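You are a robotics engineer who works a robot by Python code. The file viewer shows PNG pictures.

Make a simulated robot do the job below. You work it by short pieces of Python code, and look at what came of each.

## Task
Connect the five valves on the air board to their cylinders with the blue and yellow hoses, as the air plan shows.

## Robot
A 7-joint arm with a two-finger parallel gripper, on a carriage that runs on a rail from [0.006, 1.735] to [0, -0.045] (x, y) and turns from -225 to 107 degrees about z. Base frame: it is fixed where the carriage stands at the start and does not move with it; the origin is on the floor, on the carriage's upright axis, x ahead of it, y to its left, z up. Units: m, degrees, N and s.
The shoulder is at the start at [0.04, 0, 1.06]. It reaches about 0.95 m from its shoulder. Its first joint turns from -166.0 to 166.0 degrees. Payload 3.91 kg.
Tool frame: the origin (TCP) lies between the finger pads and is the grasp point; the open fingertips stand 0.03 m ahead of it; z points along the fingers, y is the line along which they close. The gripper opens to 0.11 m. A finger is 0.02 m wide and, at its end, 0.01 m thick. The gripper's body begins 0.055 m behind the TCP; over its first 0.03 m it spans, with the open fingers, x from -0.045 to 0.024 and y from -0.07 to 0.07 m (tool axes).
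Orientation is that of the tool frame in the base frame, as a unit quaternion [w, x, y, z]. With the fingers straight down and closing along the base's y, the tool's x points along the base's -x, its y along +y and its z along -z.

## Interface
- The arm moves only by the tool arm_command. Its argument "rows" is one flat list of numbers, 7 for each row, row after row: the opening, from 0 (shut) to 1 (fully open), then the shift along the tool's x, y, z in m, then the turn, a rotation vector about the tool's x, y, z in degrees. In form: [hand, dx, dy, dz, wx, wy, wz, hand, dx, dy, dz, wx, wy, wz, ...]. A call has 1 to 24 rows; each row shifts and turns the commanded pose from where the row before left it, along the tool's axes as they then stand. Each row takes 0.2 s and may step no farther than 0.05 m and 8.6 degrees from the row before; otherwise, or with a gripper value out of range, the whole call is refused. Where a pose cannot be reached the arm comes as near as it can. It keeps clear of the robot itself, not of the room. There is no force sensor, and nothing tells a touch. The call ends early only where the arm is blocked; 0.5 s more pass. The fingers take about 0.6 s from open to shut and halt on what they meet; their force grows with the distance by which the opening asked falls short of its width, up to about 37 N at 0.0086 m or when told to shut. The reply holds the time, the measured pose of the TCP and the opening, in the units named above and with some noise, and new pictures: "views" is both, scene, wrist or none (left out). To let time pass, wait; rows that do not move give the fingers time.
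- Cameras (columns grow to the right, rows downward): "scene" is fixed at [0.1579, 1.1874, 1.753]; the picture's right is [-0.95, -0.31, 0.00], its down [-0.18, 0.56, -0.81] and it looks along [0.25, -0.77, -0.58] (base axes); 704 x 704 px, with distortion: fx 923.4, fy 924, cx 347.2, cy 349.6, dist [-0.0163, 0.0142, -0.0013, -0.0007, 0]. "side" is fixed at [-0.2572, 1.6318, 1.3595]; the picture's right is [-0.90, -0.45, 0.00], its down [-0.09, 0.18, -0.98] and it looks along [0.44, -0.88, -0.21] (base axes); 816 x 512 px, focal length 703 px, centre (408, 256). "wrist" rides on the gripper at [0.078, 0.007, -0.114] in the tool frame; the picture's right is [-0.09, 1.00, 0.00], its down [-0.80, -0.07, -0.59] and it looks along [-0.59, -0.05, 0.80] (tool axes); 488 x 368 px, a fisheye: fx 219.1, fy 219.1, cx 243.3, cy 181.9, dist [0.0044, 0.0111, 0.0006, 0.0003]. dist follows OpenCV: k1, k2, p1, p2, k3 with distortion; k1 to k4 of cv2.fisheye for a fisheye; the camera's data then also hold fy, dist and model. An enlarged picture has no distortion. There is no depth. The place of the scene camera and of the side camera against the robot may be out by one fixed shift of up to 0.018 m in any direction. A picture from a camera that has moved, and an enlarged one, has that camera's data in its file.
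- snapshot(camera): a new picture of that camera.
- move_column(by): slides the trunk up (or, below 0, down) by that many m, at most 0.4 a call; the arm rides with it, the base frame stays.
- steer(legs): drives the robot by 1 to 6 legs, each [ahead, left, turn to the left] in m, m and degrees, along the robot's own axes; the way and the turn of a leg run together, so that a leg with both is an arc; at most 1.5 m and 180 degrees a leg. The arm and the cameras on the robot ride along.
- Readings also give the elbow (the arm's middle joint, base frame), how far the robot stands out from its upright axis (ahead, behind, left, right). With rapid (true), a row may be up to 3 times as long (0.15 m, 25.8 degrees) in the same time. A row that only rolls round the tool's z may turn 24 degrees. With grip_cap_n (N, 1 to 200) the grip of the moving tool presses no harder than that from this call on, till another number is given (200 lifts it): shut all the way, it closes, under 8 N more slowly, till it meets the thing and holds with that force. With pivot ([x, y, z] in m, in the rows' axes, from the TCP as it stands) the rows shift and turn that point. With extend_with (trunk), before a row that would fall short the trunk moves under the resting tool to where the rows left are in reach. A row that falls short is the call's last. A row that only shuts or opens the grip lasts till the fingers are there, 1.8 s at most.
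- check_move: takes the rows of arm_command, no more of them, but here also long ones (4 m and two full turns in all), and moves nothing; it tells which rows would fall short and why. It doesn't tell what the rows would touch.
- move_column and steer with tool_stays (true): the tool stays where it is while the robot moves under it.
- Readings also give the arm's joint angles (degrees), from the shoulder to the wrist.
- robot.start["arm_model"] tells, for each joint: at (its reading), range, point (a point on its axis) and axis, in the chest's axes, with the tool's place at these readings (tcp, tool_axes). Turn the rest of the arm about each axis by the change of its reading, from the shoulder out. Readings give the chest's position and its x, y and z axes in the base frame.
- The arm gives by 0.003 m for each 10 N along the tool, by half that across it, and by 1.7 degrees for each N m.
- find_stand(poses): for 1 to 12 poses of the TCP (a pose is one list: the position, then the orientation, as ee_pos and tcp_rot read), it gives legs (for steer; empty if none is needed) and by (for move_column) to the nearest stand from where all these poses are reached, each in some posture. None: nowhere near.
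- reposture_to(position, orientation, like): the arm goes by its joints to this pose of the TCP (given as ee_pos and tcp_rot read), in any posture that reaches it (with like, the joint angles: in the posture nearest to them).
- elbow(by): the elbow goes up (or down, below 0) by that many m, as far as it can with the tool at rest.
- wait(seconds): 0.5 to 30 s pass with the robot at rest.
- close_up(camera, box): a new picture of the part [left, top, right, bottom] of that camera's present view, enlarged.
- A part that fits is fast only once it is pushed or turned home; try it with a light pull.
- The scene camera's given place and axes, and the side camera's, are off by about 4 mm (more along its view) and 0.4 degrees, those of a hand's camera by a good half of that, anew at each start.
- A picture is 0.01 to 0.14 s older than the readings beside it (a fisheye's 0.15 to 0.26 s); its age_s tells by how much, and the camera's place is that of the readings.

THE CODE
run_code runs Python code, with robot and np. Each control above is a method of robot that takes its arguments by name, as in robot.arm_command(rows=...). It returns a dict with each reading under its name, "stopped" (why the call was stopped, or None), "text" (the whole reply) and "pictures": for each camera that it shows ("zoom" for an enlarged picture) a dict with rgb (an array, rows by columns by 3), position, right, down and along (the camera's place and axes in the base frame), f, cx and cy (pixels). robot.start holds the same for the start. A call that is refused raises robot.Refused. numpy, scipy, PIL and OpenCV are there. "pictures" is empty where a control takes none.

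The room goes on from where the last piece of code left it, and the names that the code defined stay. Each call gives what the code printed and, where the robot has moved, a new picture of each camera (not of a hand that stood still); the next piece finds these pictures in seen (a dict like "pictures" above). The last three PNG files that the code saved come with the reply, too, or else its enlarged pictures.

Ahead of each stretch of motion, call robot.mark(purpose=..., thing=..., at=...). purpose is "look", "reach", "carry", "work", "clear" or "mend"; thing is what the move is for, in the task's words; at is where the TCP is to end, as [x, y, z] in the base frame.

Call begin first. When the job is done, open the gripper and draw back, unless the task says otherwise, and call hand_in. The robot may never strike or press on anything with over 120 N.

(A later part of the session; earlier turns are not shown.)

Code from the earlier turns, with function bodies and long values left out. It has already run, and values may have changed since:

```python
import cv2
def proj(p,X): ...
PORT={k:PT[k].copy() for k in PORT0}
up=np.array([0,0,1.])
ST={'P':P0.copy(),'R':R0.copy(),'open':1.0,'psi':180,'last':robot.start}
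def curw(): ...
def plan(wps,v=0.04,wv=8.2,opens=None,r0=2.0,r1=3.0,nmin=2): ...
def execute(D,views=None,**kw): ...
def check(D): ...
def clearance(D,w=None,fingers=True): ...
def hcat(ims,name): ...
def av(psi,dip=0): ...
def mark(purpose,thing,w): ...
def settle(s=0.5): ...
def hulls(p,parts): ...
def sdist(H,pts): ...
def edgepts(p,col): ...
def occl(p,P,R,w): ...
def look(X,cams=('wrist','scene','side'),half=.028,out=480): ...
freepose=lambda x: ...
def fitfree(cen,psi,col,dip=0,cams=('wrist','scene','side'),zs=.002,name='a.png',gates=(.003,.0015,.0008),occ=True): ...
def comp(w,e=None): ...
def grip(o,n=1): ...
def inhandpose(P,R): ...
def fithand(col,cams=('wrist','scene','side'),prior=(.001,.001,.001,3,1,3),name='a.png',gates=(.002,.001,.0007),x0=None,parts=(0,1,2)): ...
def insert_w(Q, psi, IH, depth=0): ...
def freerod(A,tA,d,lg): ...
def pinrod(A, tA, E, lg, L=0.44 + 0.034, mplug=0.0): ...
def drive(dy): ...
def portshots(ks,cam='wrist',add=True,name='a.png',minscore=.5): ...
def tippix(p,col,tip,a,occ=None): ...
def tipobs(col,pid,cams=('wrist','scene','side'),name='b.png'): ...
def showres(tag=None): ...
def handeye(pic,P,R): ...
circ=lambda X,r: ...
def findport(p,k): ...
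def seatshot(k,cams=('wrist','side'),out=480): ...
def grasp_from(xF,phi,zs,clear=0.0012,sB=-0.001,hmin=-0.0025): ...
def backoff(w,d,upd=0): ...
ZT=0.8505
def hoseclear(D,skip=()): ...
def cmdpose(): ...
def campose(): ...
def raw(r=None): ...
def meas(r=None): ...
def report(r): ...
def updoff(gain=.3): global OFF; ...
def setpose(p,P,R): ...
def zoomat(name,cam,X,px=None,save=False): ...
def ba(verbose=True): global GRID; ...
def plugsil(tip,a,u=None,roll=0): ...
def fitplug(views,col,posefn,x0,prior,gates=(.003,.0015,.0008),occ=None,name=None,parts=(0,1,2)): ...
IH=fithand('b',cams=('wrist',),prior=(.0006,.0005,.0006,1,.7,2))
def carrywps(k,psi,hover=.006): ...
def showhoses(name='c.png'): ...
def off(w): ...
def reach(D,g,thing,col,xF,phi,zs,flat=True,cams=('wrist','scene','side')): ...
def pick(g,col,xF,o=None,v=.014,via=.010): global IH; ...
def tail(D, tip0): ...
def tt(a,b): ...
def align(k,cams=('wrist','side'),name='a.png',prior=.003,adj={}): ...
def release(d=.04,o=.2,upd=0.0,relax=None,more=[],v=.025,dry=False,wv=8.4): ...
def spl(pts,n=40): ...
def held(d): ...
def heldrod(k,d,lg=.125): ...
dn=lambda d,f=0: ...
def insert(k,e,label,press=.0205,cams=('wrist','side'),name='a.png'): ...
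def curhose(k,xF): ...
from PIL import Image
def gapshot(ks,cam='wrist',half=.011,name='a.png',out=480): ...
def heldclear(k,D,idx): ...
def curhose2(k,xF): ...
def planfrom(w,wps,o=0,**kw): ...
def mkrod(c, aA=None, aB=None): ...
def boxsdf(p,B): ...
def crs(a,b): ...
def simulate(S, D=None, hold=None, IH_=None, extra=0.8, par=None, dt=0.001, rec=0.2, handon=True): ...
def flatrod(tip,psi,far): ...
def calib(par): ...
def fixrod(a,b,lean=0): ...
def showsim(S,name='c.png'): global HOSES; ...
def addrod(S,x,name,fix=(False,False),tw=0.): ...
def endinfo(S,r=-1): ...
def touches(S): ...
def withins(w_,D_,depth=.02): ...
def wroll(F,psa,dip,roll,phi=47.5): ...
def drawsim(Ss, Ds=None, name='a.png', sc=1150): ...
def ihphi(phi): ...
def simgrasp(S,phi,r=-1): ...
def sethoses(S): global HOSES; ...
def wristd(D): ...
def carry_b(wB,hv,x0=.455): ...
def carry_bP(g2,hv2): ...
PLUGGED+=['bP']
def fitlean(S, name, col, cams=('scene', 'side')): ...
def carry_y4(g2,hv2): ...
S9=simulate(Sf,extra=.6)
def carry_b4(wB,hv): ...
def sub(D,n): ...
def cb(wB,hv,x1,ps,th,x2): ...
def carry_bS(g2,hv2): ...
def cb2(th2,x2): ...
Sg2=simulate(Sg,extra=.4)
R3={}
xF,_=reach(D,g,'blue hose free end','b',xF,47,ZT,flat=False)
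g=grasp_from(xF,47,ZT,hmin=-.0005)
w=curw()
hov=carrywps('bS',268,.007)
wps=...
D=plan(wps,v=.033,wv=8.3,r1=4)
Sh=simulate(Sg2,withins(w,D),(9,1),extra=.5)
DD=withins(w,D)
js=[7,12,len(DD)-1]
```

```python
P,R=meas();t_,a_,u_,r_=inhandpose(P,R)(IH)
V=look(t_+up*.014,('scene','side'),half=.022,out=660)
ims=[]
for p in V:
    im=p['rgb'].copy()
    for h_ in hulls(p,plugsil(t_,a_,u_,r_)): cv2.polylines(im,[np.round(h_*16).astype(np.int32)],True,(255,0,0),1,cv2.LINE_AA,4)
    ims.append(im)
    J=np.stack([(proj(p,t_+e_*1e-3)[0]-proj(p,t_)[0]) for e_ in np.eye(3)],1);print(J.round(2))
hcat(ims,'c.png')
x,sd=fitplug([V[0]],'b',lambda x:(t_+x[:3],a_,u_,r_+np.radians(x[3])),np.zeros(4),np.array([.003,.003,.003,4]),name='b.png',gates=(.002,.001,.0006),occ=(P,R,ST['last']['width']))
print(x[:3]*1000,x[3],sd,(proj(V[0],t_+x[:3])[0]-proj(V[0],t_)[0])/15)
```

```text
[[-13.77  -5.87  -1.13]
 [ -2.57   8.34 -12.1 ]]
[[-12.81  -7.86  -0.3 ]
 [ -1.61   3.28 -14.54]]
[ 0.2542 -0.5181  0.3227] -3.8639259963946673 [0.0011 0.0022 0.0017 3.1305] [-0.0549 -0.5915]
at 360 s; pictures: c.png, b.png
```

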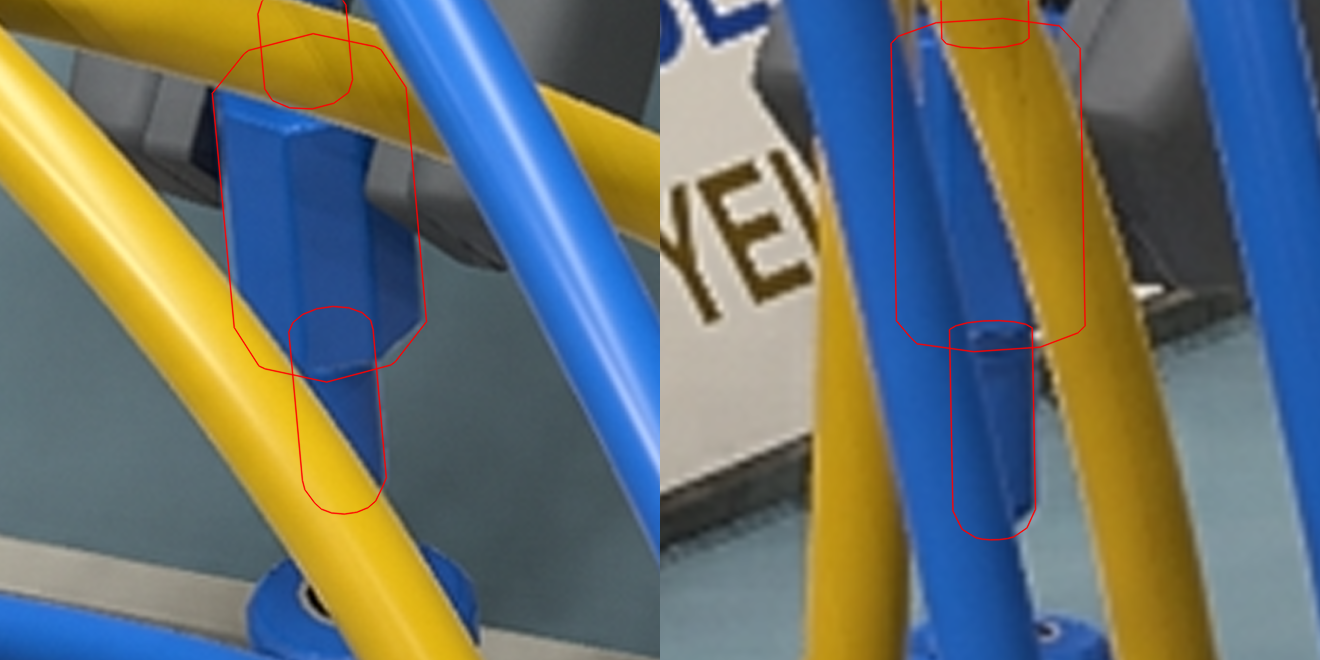

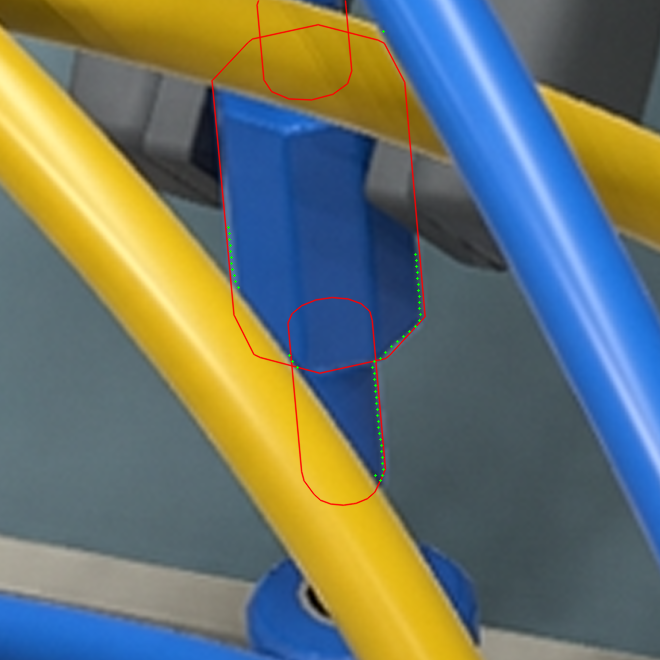

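```python
e=np.array([-.00108,.00145,-.0072])
w0=insert('bS',e,'blue hose into shuttle',press=.021,cams=('wrist','side','scene'))
gapshot(['bS','yS'],name='c.png')
```

```text
t 361.1 stop None F [0.6732 0.1268 0.9186] err mm [ 2.1  1.4 -0.7] rot [-0.06 -0.29  0.06] w 0.0108 q [151.2, -64.4, 125.0, 77.1, 93.7, 93.5, -128.1] chest [-0.0001, -0.0342, 1.0597]
t 362.7 stop None F [0.6733 0.1268 0.9123] err mm [ 2.2  1.8 -2.8] rot [-0.28 -0.3  -0.12] w 0.0108 q [151.0, -64.8, 125.0, 77.4, 93.9, 93.0, -128.5] chest [0.0006, -0.0342, 1.0592]
t 363.2 stop None F [0.6731 0.1268 0.9123] err mm [ 2.   1.8 -2.7] rot [-0.47 -0.33 -0.05] w 0.0108 q [150.9, -64.8, 124.9, 77.5, 93.9, 92.8, -128.5] chest [0.0006, -0.0342, 1.0595]
pull deflection mm -1.5
bS collar bottom, collar rim, shoulder 1.3, shoulder 2.8, plug top [[228.0, 44.0], [232.0, 101.0], [237.0, 183.0], [239.0, 216.0], [263.0, 627.0]]
yS collar bottom, collar rim, shoulder 1.3, shoulder 2.8, plug top [[235.0, 48.0], [236.0, 104.0], [238.0, 186.0], [239.0, 219.0], [251.0, 630.0]]
at 363 s; pictures: scene, wrist, side, a.png, c.png
```

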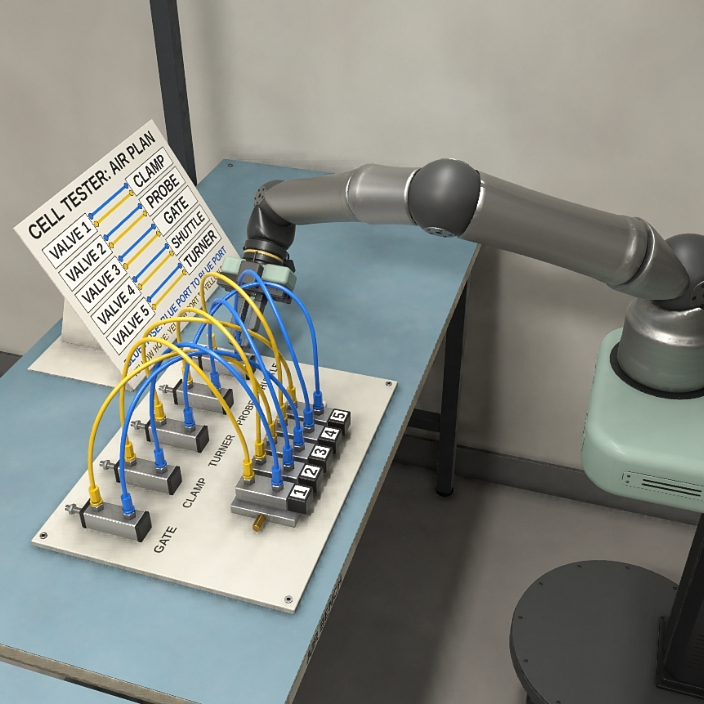

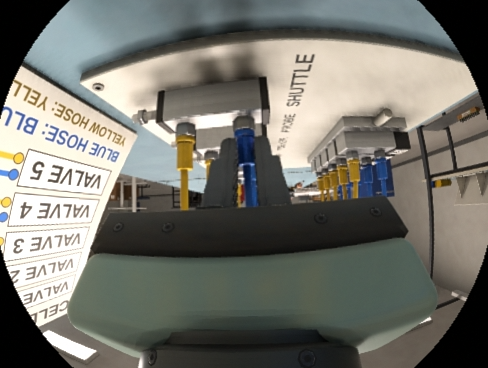

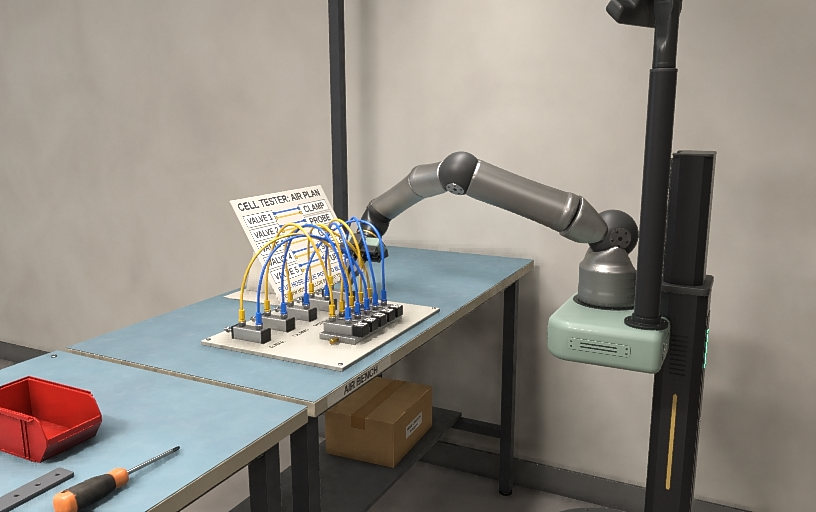

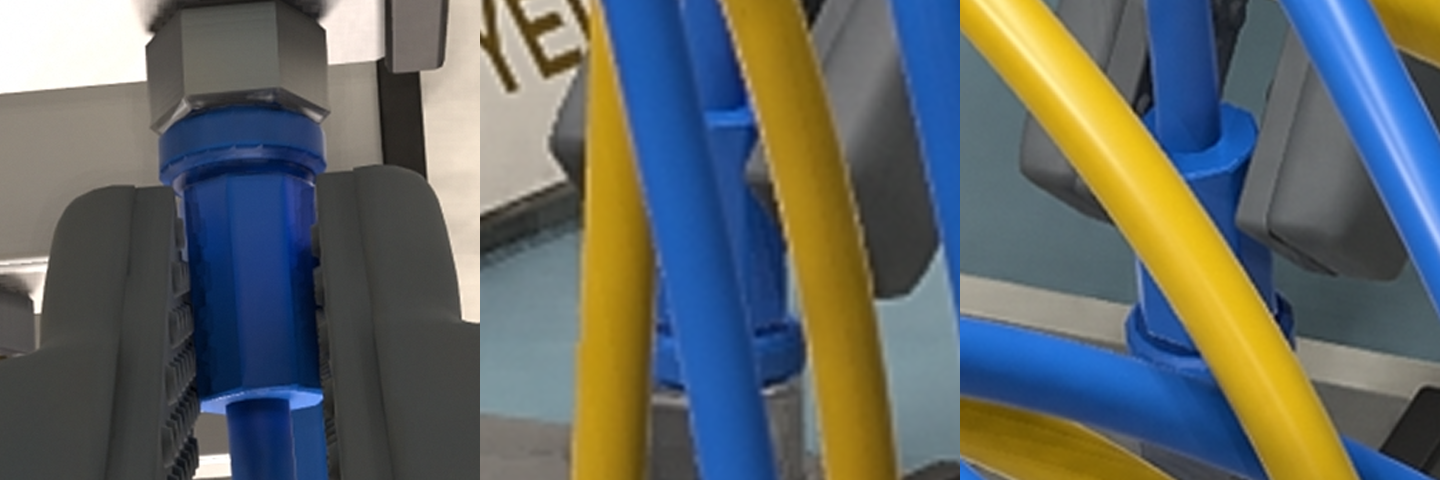

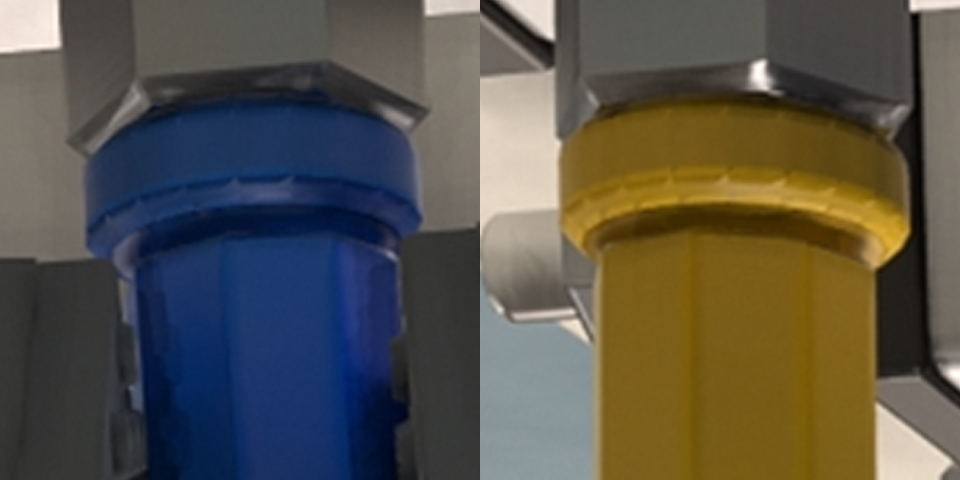

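```python
Sh['fix'][9]=True; sethoses(Sh); PLUGGED.append('bS')
w=w0+np.r_[0,0,-.0136,0,0,0]
D=planfrom(w,[backoff(w,.045),[.655,.02,1.0,264,-42,0],[.62,-.04,1.05,260,-36,0]],o=.2,v=.03,r0=2,r1=3,opens=[.2,.7,1.])
D=np.vstack([np.r_[w,.2],np.r_[w,.2],D]); t=check(D); print(len(D),t,clearance(D[4:]),hoseclear(D[4:])); print(D.round(3)); assert 'every row' in t
mark('clear','hose plug',D[-1]);execute(D)
ims=[]
for ks in (['b1','b2','b3','b4','b5'],['y1','y2','y3','y4','y5'],['bG','bC','bT','bP','bS'],['yG','yC','yT','yP','yS']):
    row=[]
    for k in ks:
        p=look(PORT[k]+up*.008,('side',),half=.018,out=300)[0];im=p['rgb'].copy();cv2.putText(im,k,(4,22),0,.7,(255,0,255),2)
        n=p['position']-PORT[k];n[2]=0;n/=np.linalg.norm(n)
        for z in (.0013,.0213):
            v=int(round(proj(p,PORT[k]+up*z+n*.0058)[0][1]));cv2.line(im,(60,v),(95,v),(255,0,0),1);cv2.line(im,(205,v),(240,v),(255,0,0),1)
        row.append(im)
    ims.append(np.hstack(row))
Image.fromarray(np.vstack(ims)).save('a.png')
ims=[]
for ks in (['b1','b2','b3','b4','b5'],['y1','y2','y3','y4','y5'],['bG','bC','bT','bP','bS'],['yG','yC','yT','yP','yS']):
    row=[]
    for k in ks:
        p=look(PORT[k]+up*.008,('scene',),half=.018,out=300)[0];im=p['rgb'].copy();cv2.putText(im,k,(4,22),0,.7,(255,0,255),2)
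        th=np.linspace(0,2*np.pi,30);pts=np.array([proj(p,PORT[k]+[.0059*np.cos(a),.0059*np.sin(a),.0213])[0] for a in th]);cv2.polylines(im,[np.round(pts).astype(np.int32)],True,(255,0,0),1)
        row.append(im)
    ims.append(np.hstack(row))
Image.fromarray(np.vstack(ims)).save('b.png')
```

```text
12 every row is in reach {'fingers': (48.8, 0), 'body': (133.3, 0), 'cam': (118.3, 0)} {'bSf': (36, 0)}
[[  0.671   0.125   0.913 268.102 -47.391   0.139   0.2  ]
 [  0.671   0.125   0.913 268.102 -47.391   0.139   0.2  ]
 [  0.671   0.12    0.918 268.102 -47.391   0.139   0.2  ]
 [  0.671   0.104   0.933 268.102 -47.391   0.139   0.2  ]
 [  0.669   0.081   0.953 267.916 -47.153   0.13    0.225]
 [  0.665   0.058   0.971 266.7   -45.591   0.074   0.385]
 [  0.659   0.034   0.989 264.993 -43.352   0.015   0.595]
 [  0.652   0.012   1.007 263.484 -41.27    0.      0.747]
 [  0.641  -0.01    1.024 262.092 -39.229   0.      0.862]
 [  0.63   -0.027   1.039 260.933 -37.46    0.      0.944]
 [  0.623  -0.037   1.047 260.234 -36.369   0.      0.987]
 [  0.62   -0.04    1.05  260.    -36.      0.      1.   ]]
t 366.1 stop None F [ 0.6194 -0.0373  1.0499] err mm [-0.6  2.7 -0.1] rot [-0.13 -0.27 -0.16] w 0.1088 q [153.7, -51.9, 109.0, 84.2, 78.0, 101.0, -127.3] chest [0.0001, -0.0342, 1.0596]
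at 366 s; pictures: scene, wrist, side, a.png, b.png
```

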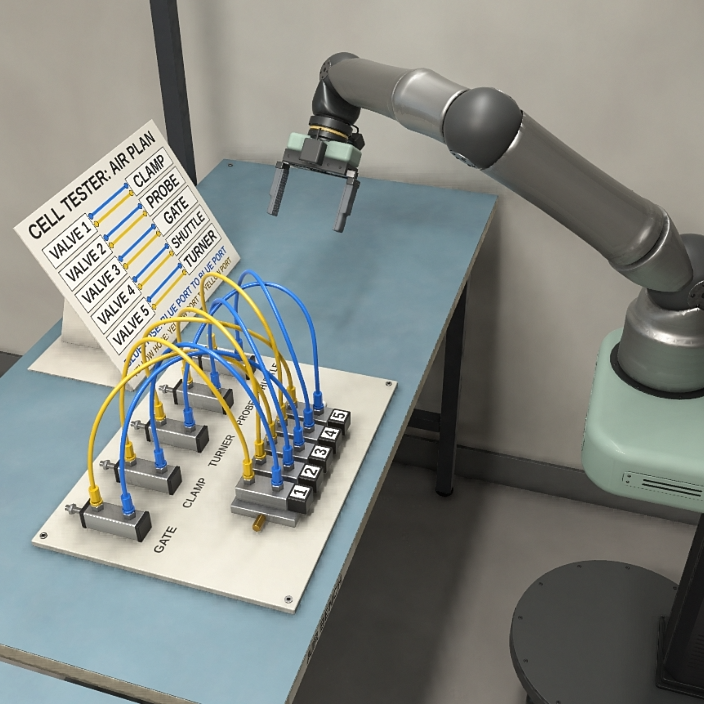

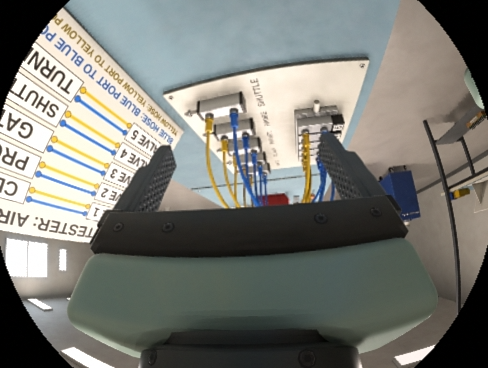

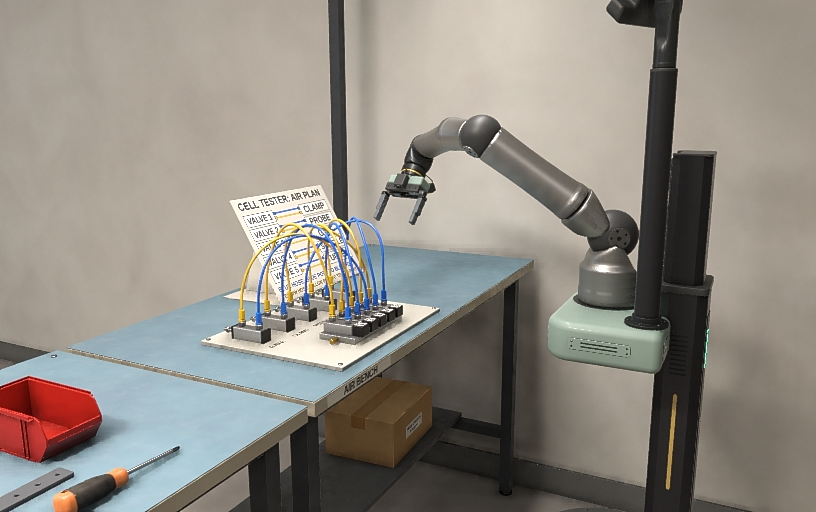

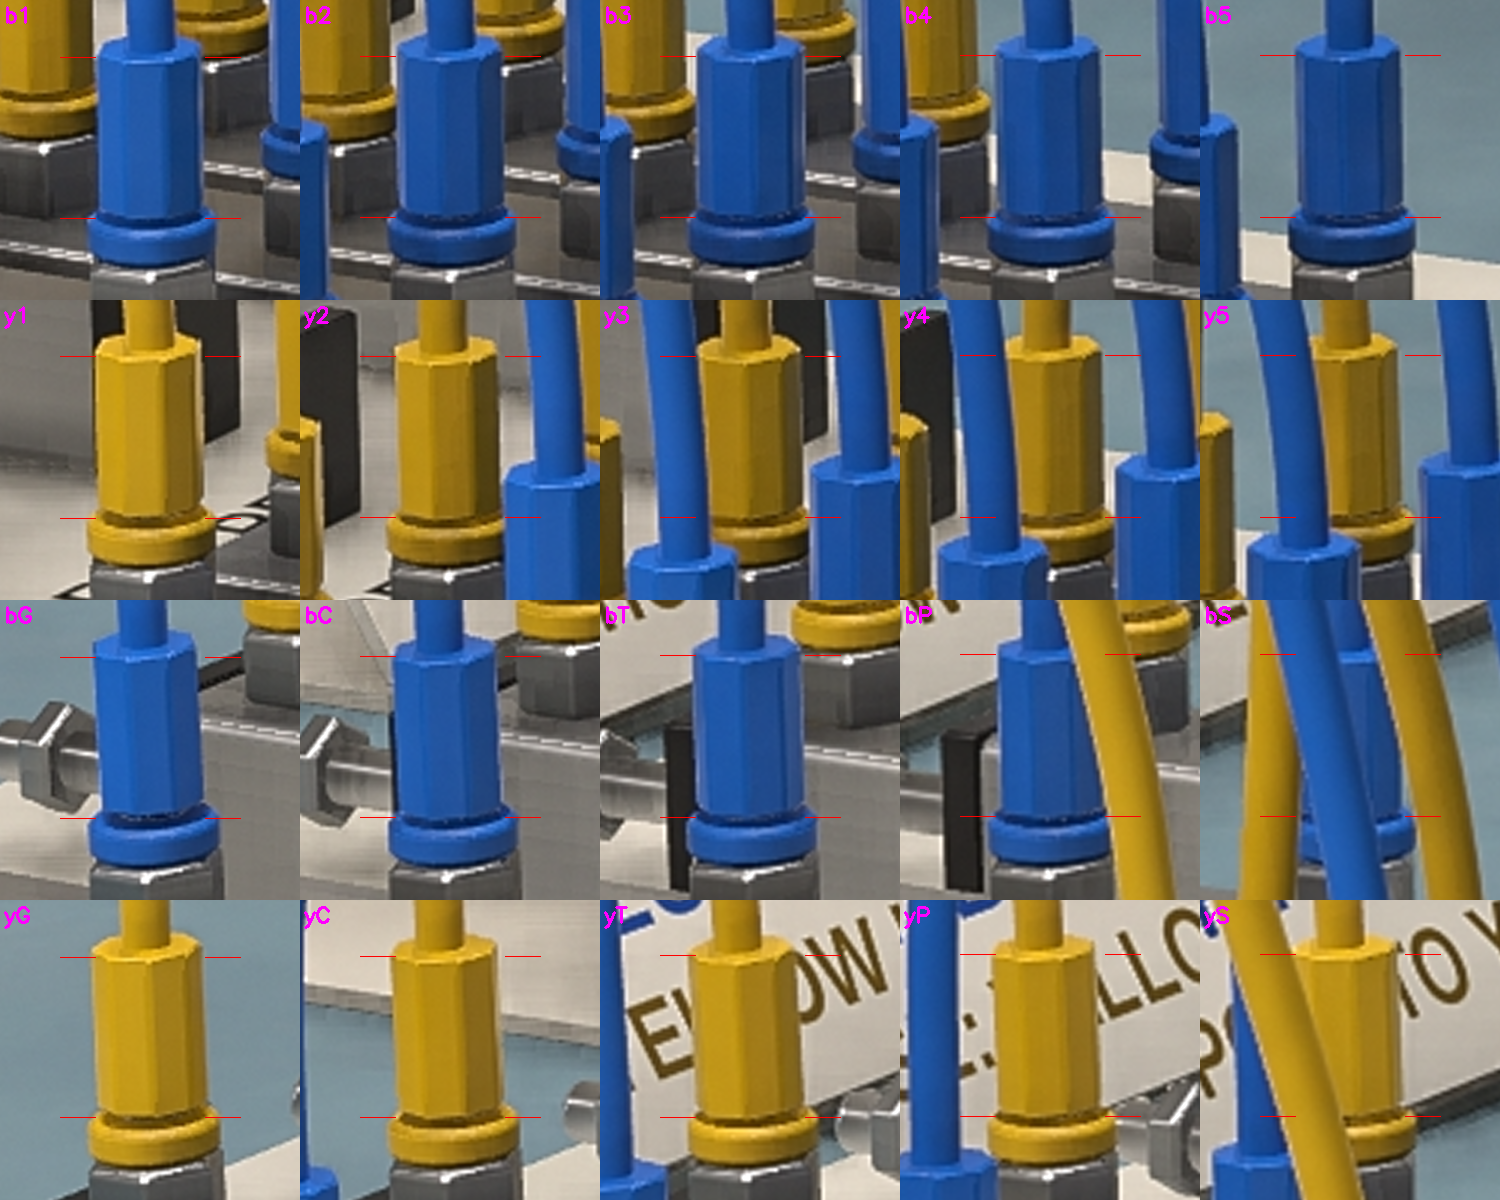

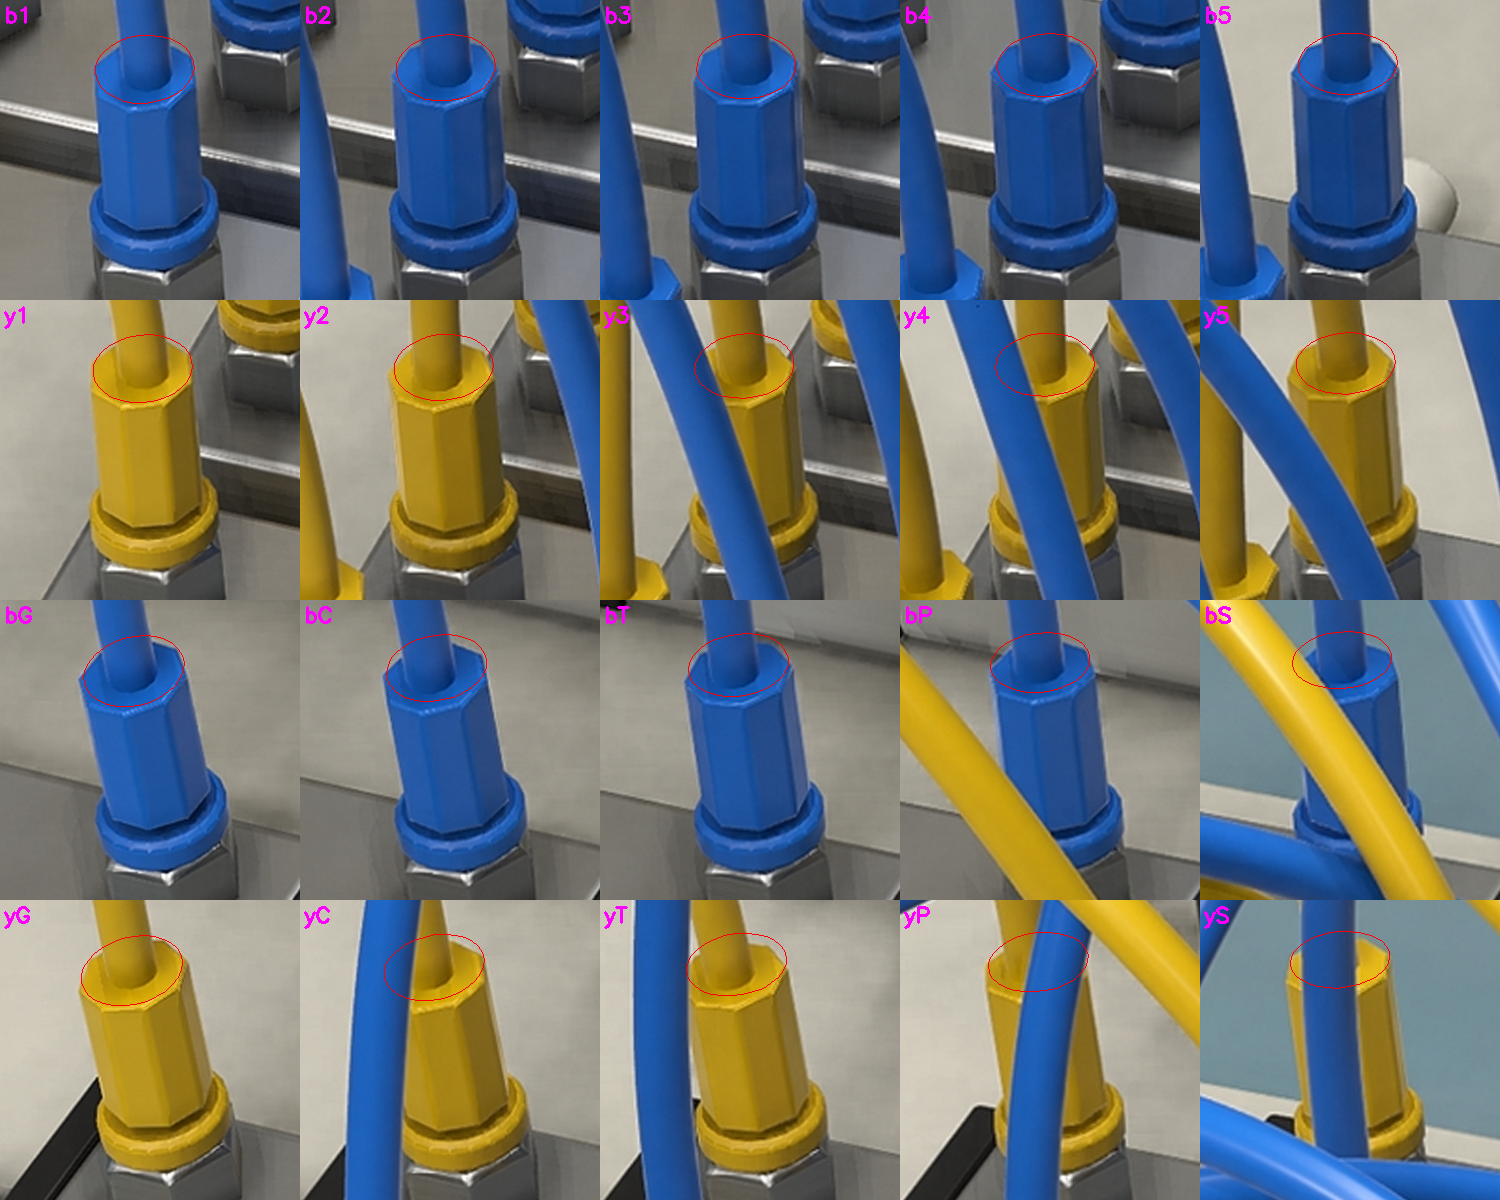

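```python
a=robot.close_up(camera='scene',box=[5,110,265,400])['pictures']['zoom']['rgb']
b=robot.close_up(camera='scene',box=[60,255,370,565])['pictures']['zoom']['rgb']
H=max(a.shape[0],b.shape[0]);pad=lambda x:np.pad(x,((0,H-x.shape[0]),(0,0),(0,0)))
Image.fromarray(np.hstack([pad(a),pad(b)])).save('a.png')
now=robot.snapshot(camera='scene')['pictures']['scene']['rgb'];st=robot.start['pictures']['scene']['rgb']
Image.fromarray(np.hstack([st,(st*.5+now*.5).astype(np.uint8)])).save('b.png')
```

```text
at 366 s; pictures: a.png, b.png
```

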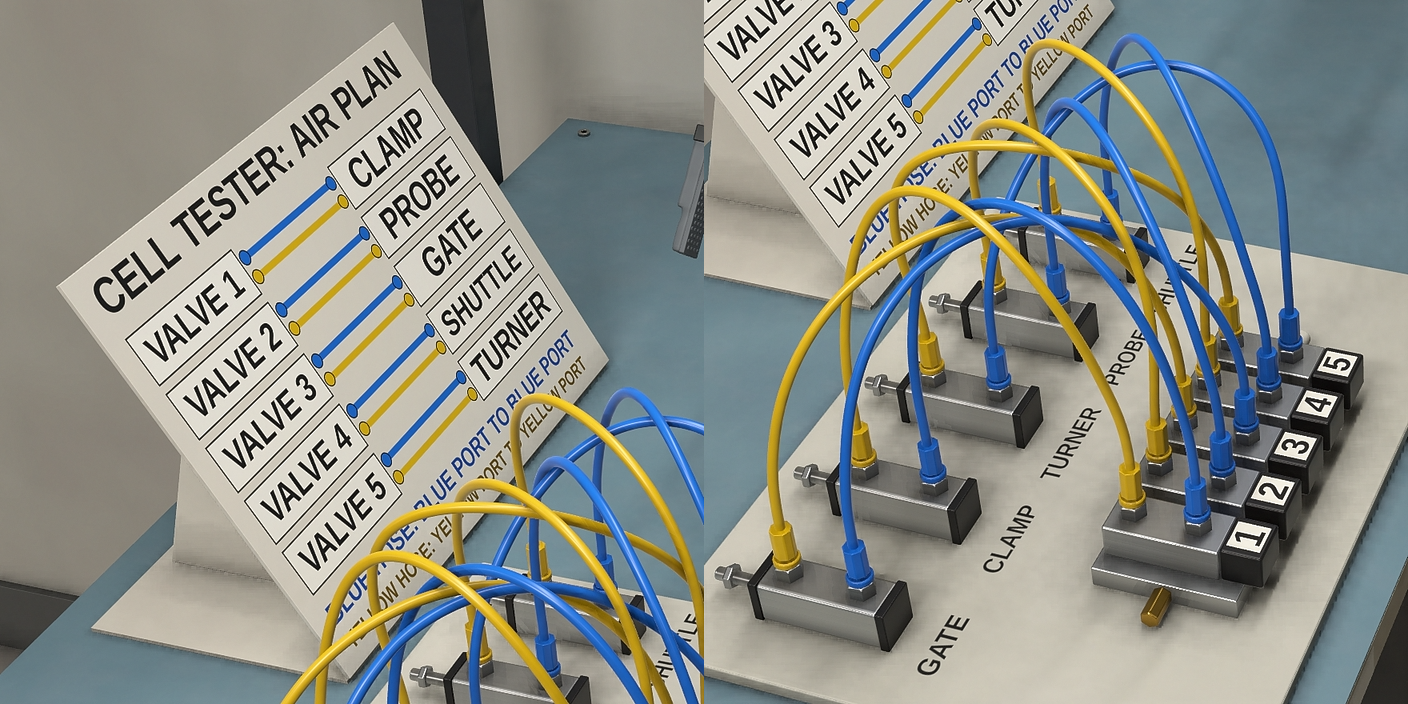

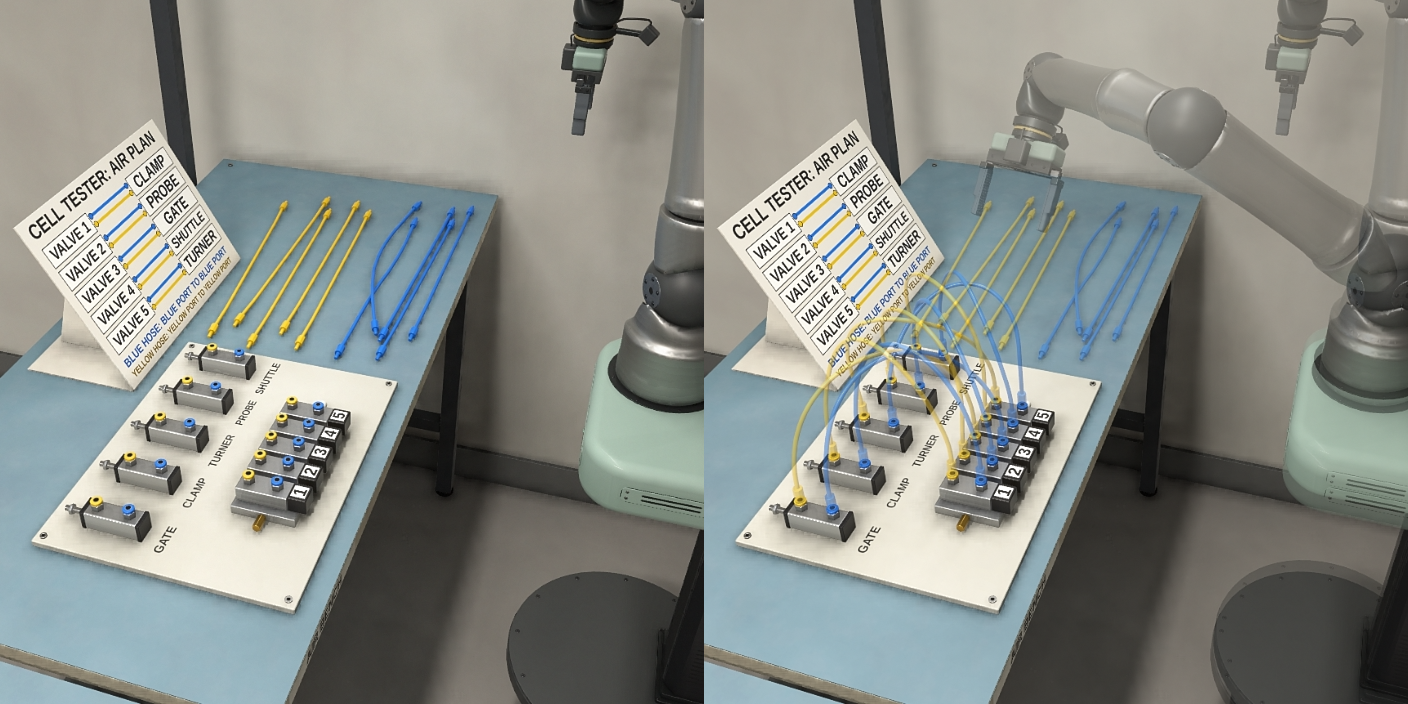

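Request:
hand_in()

```text
Handed in.
```

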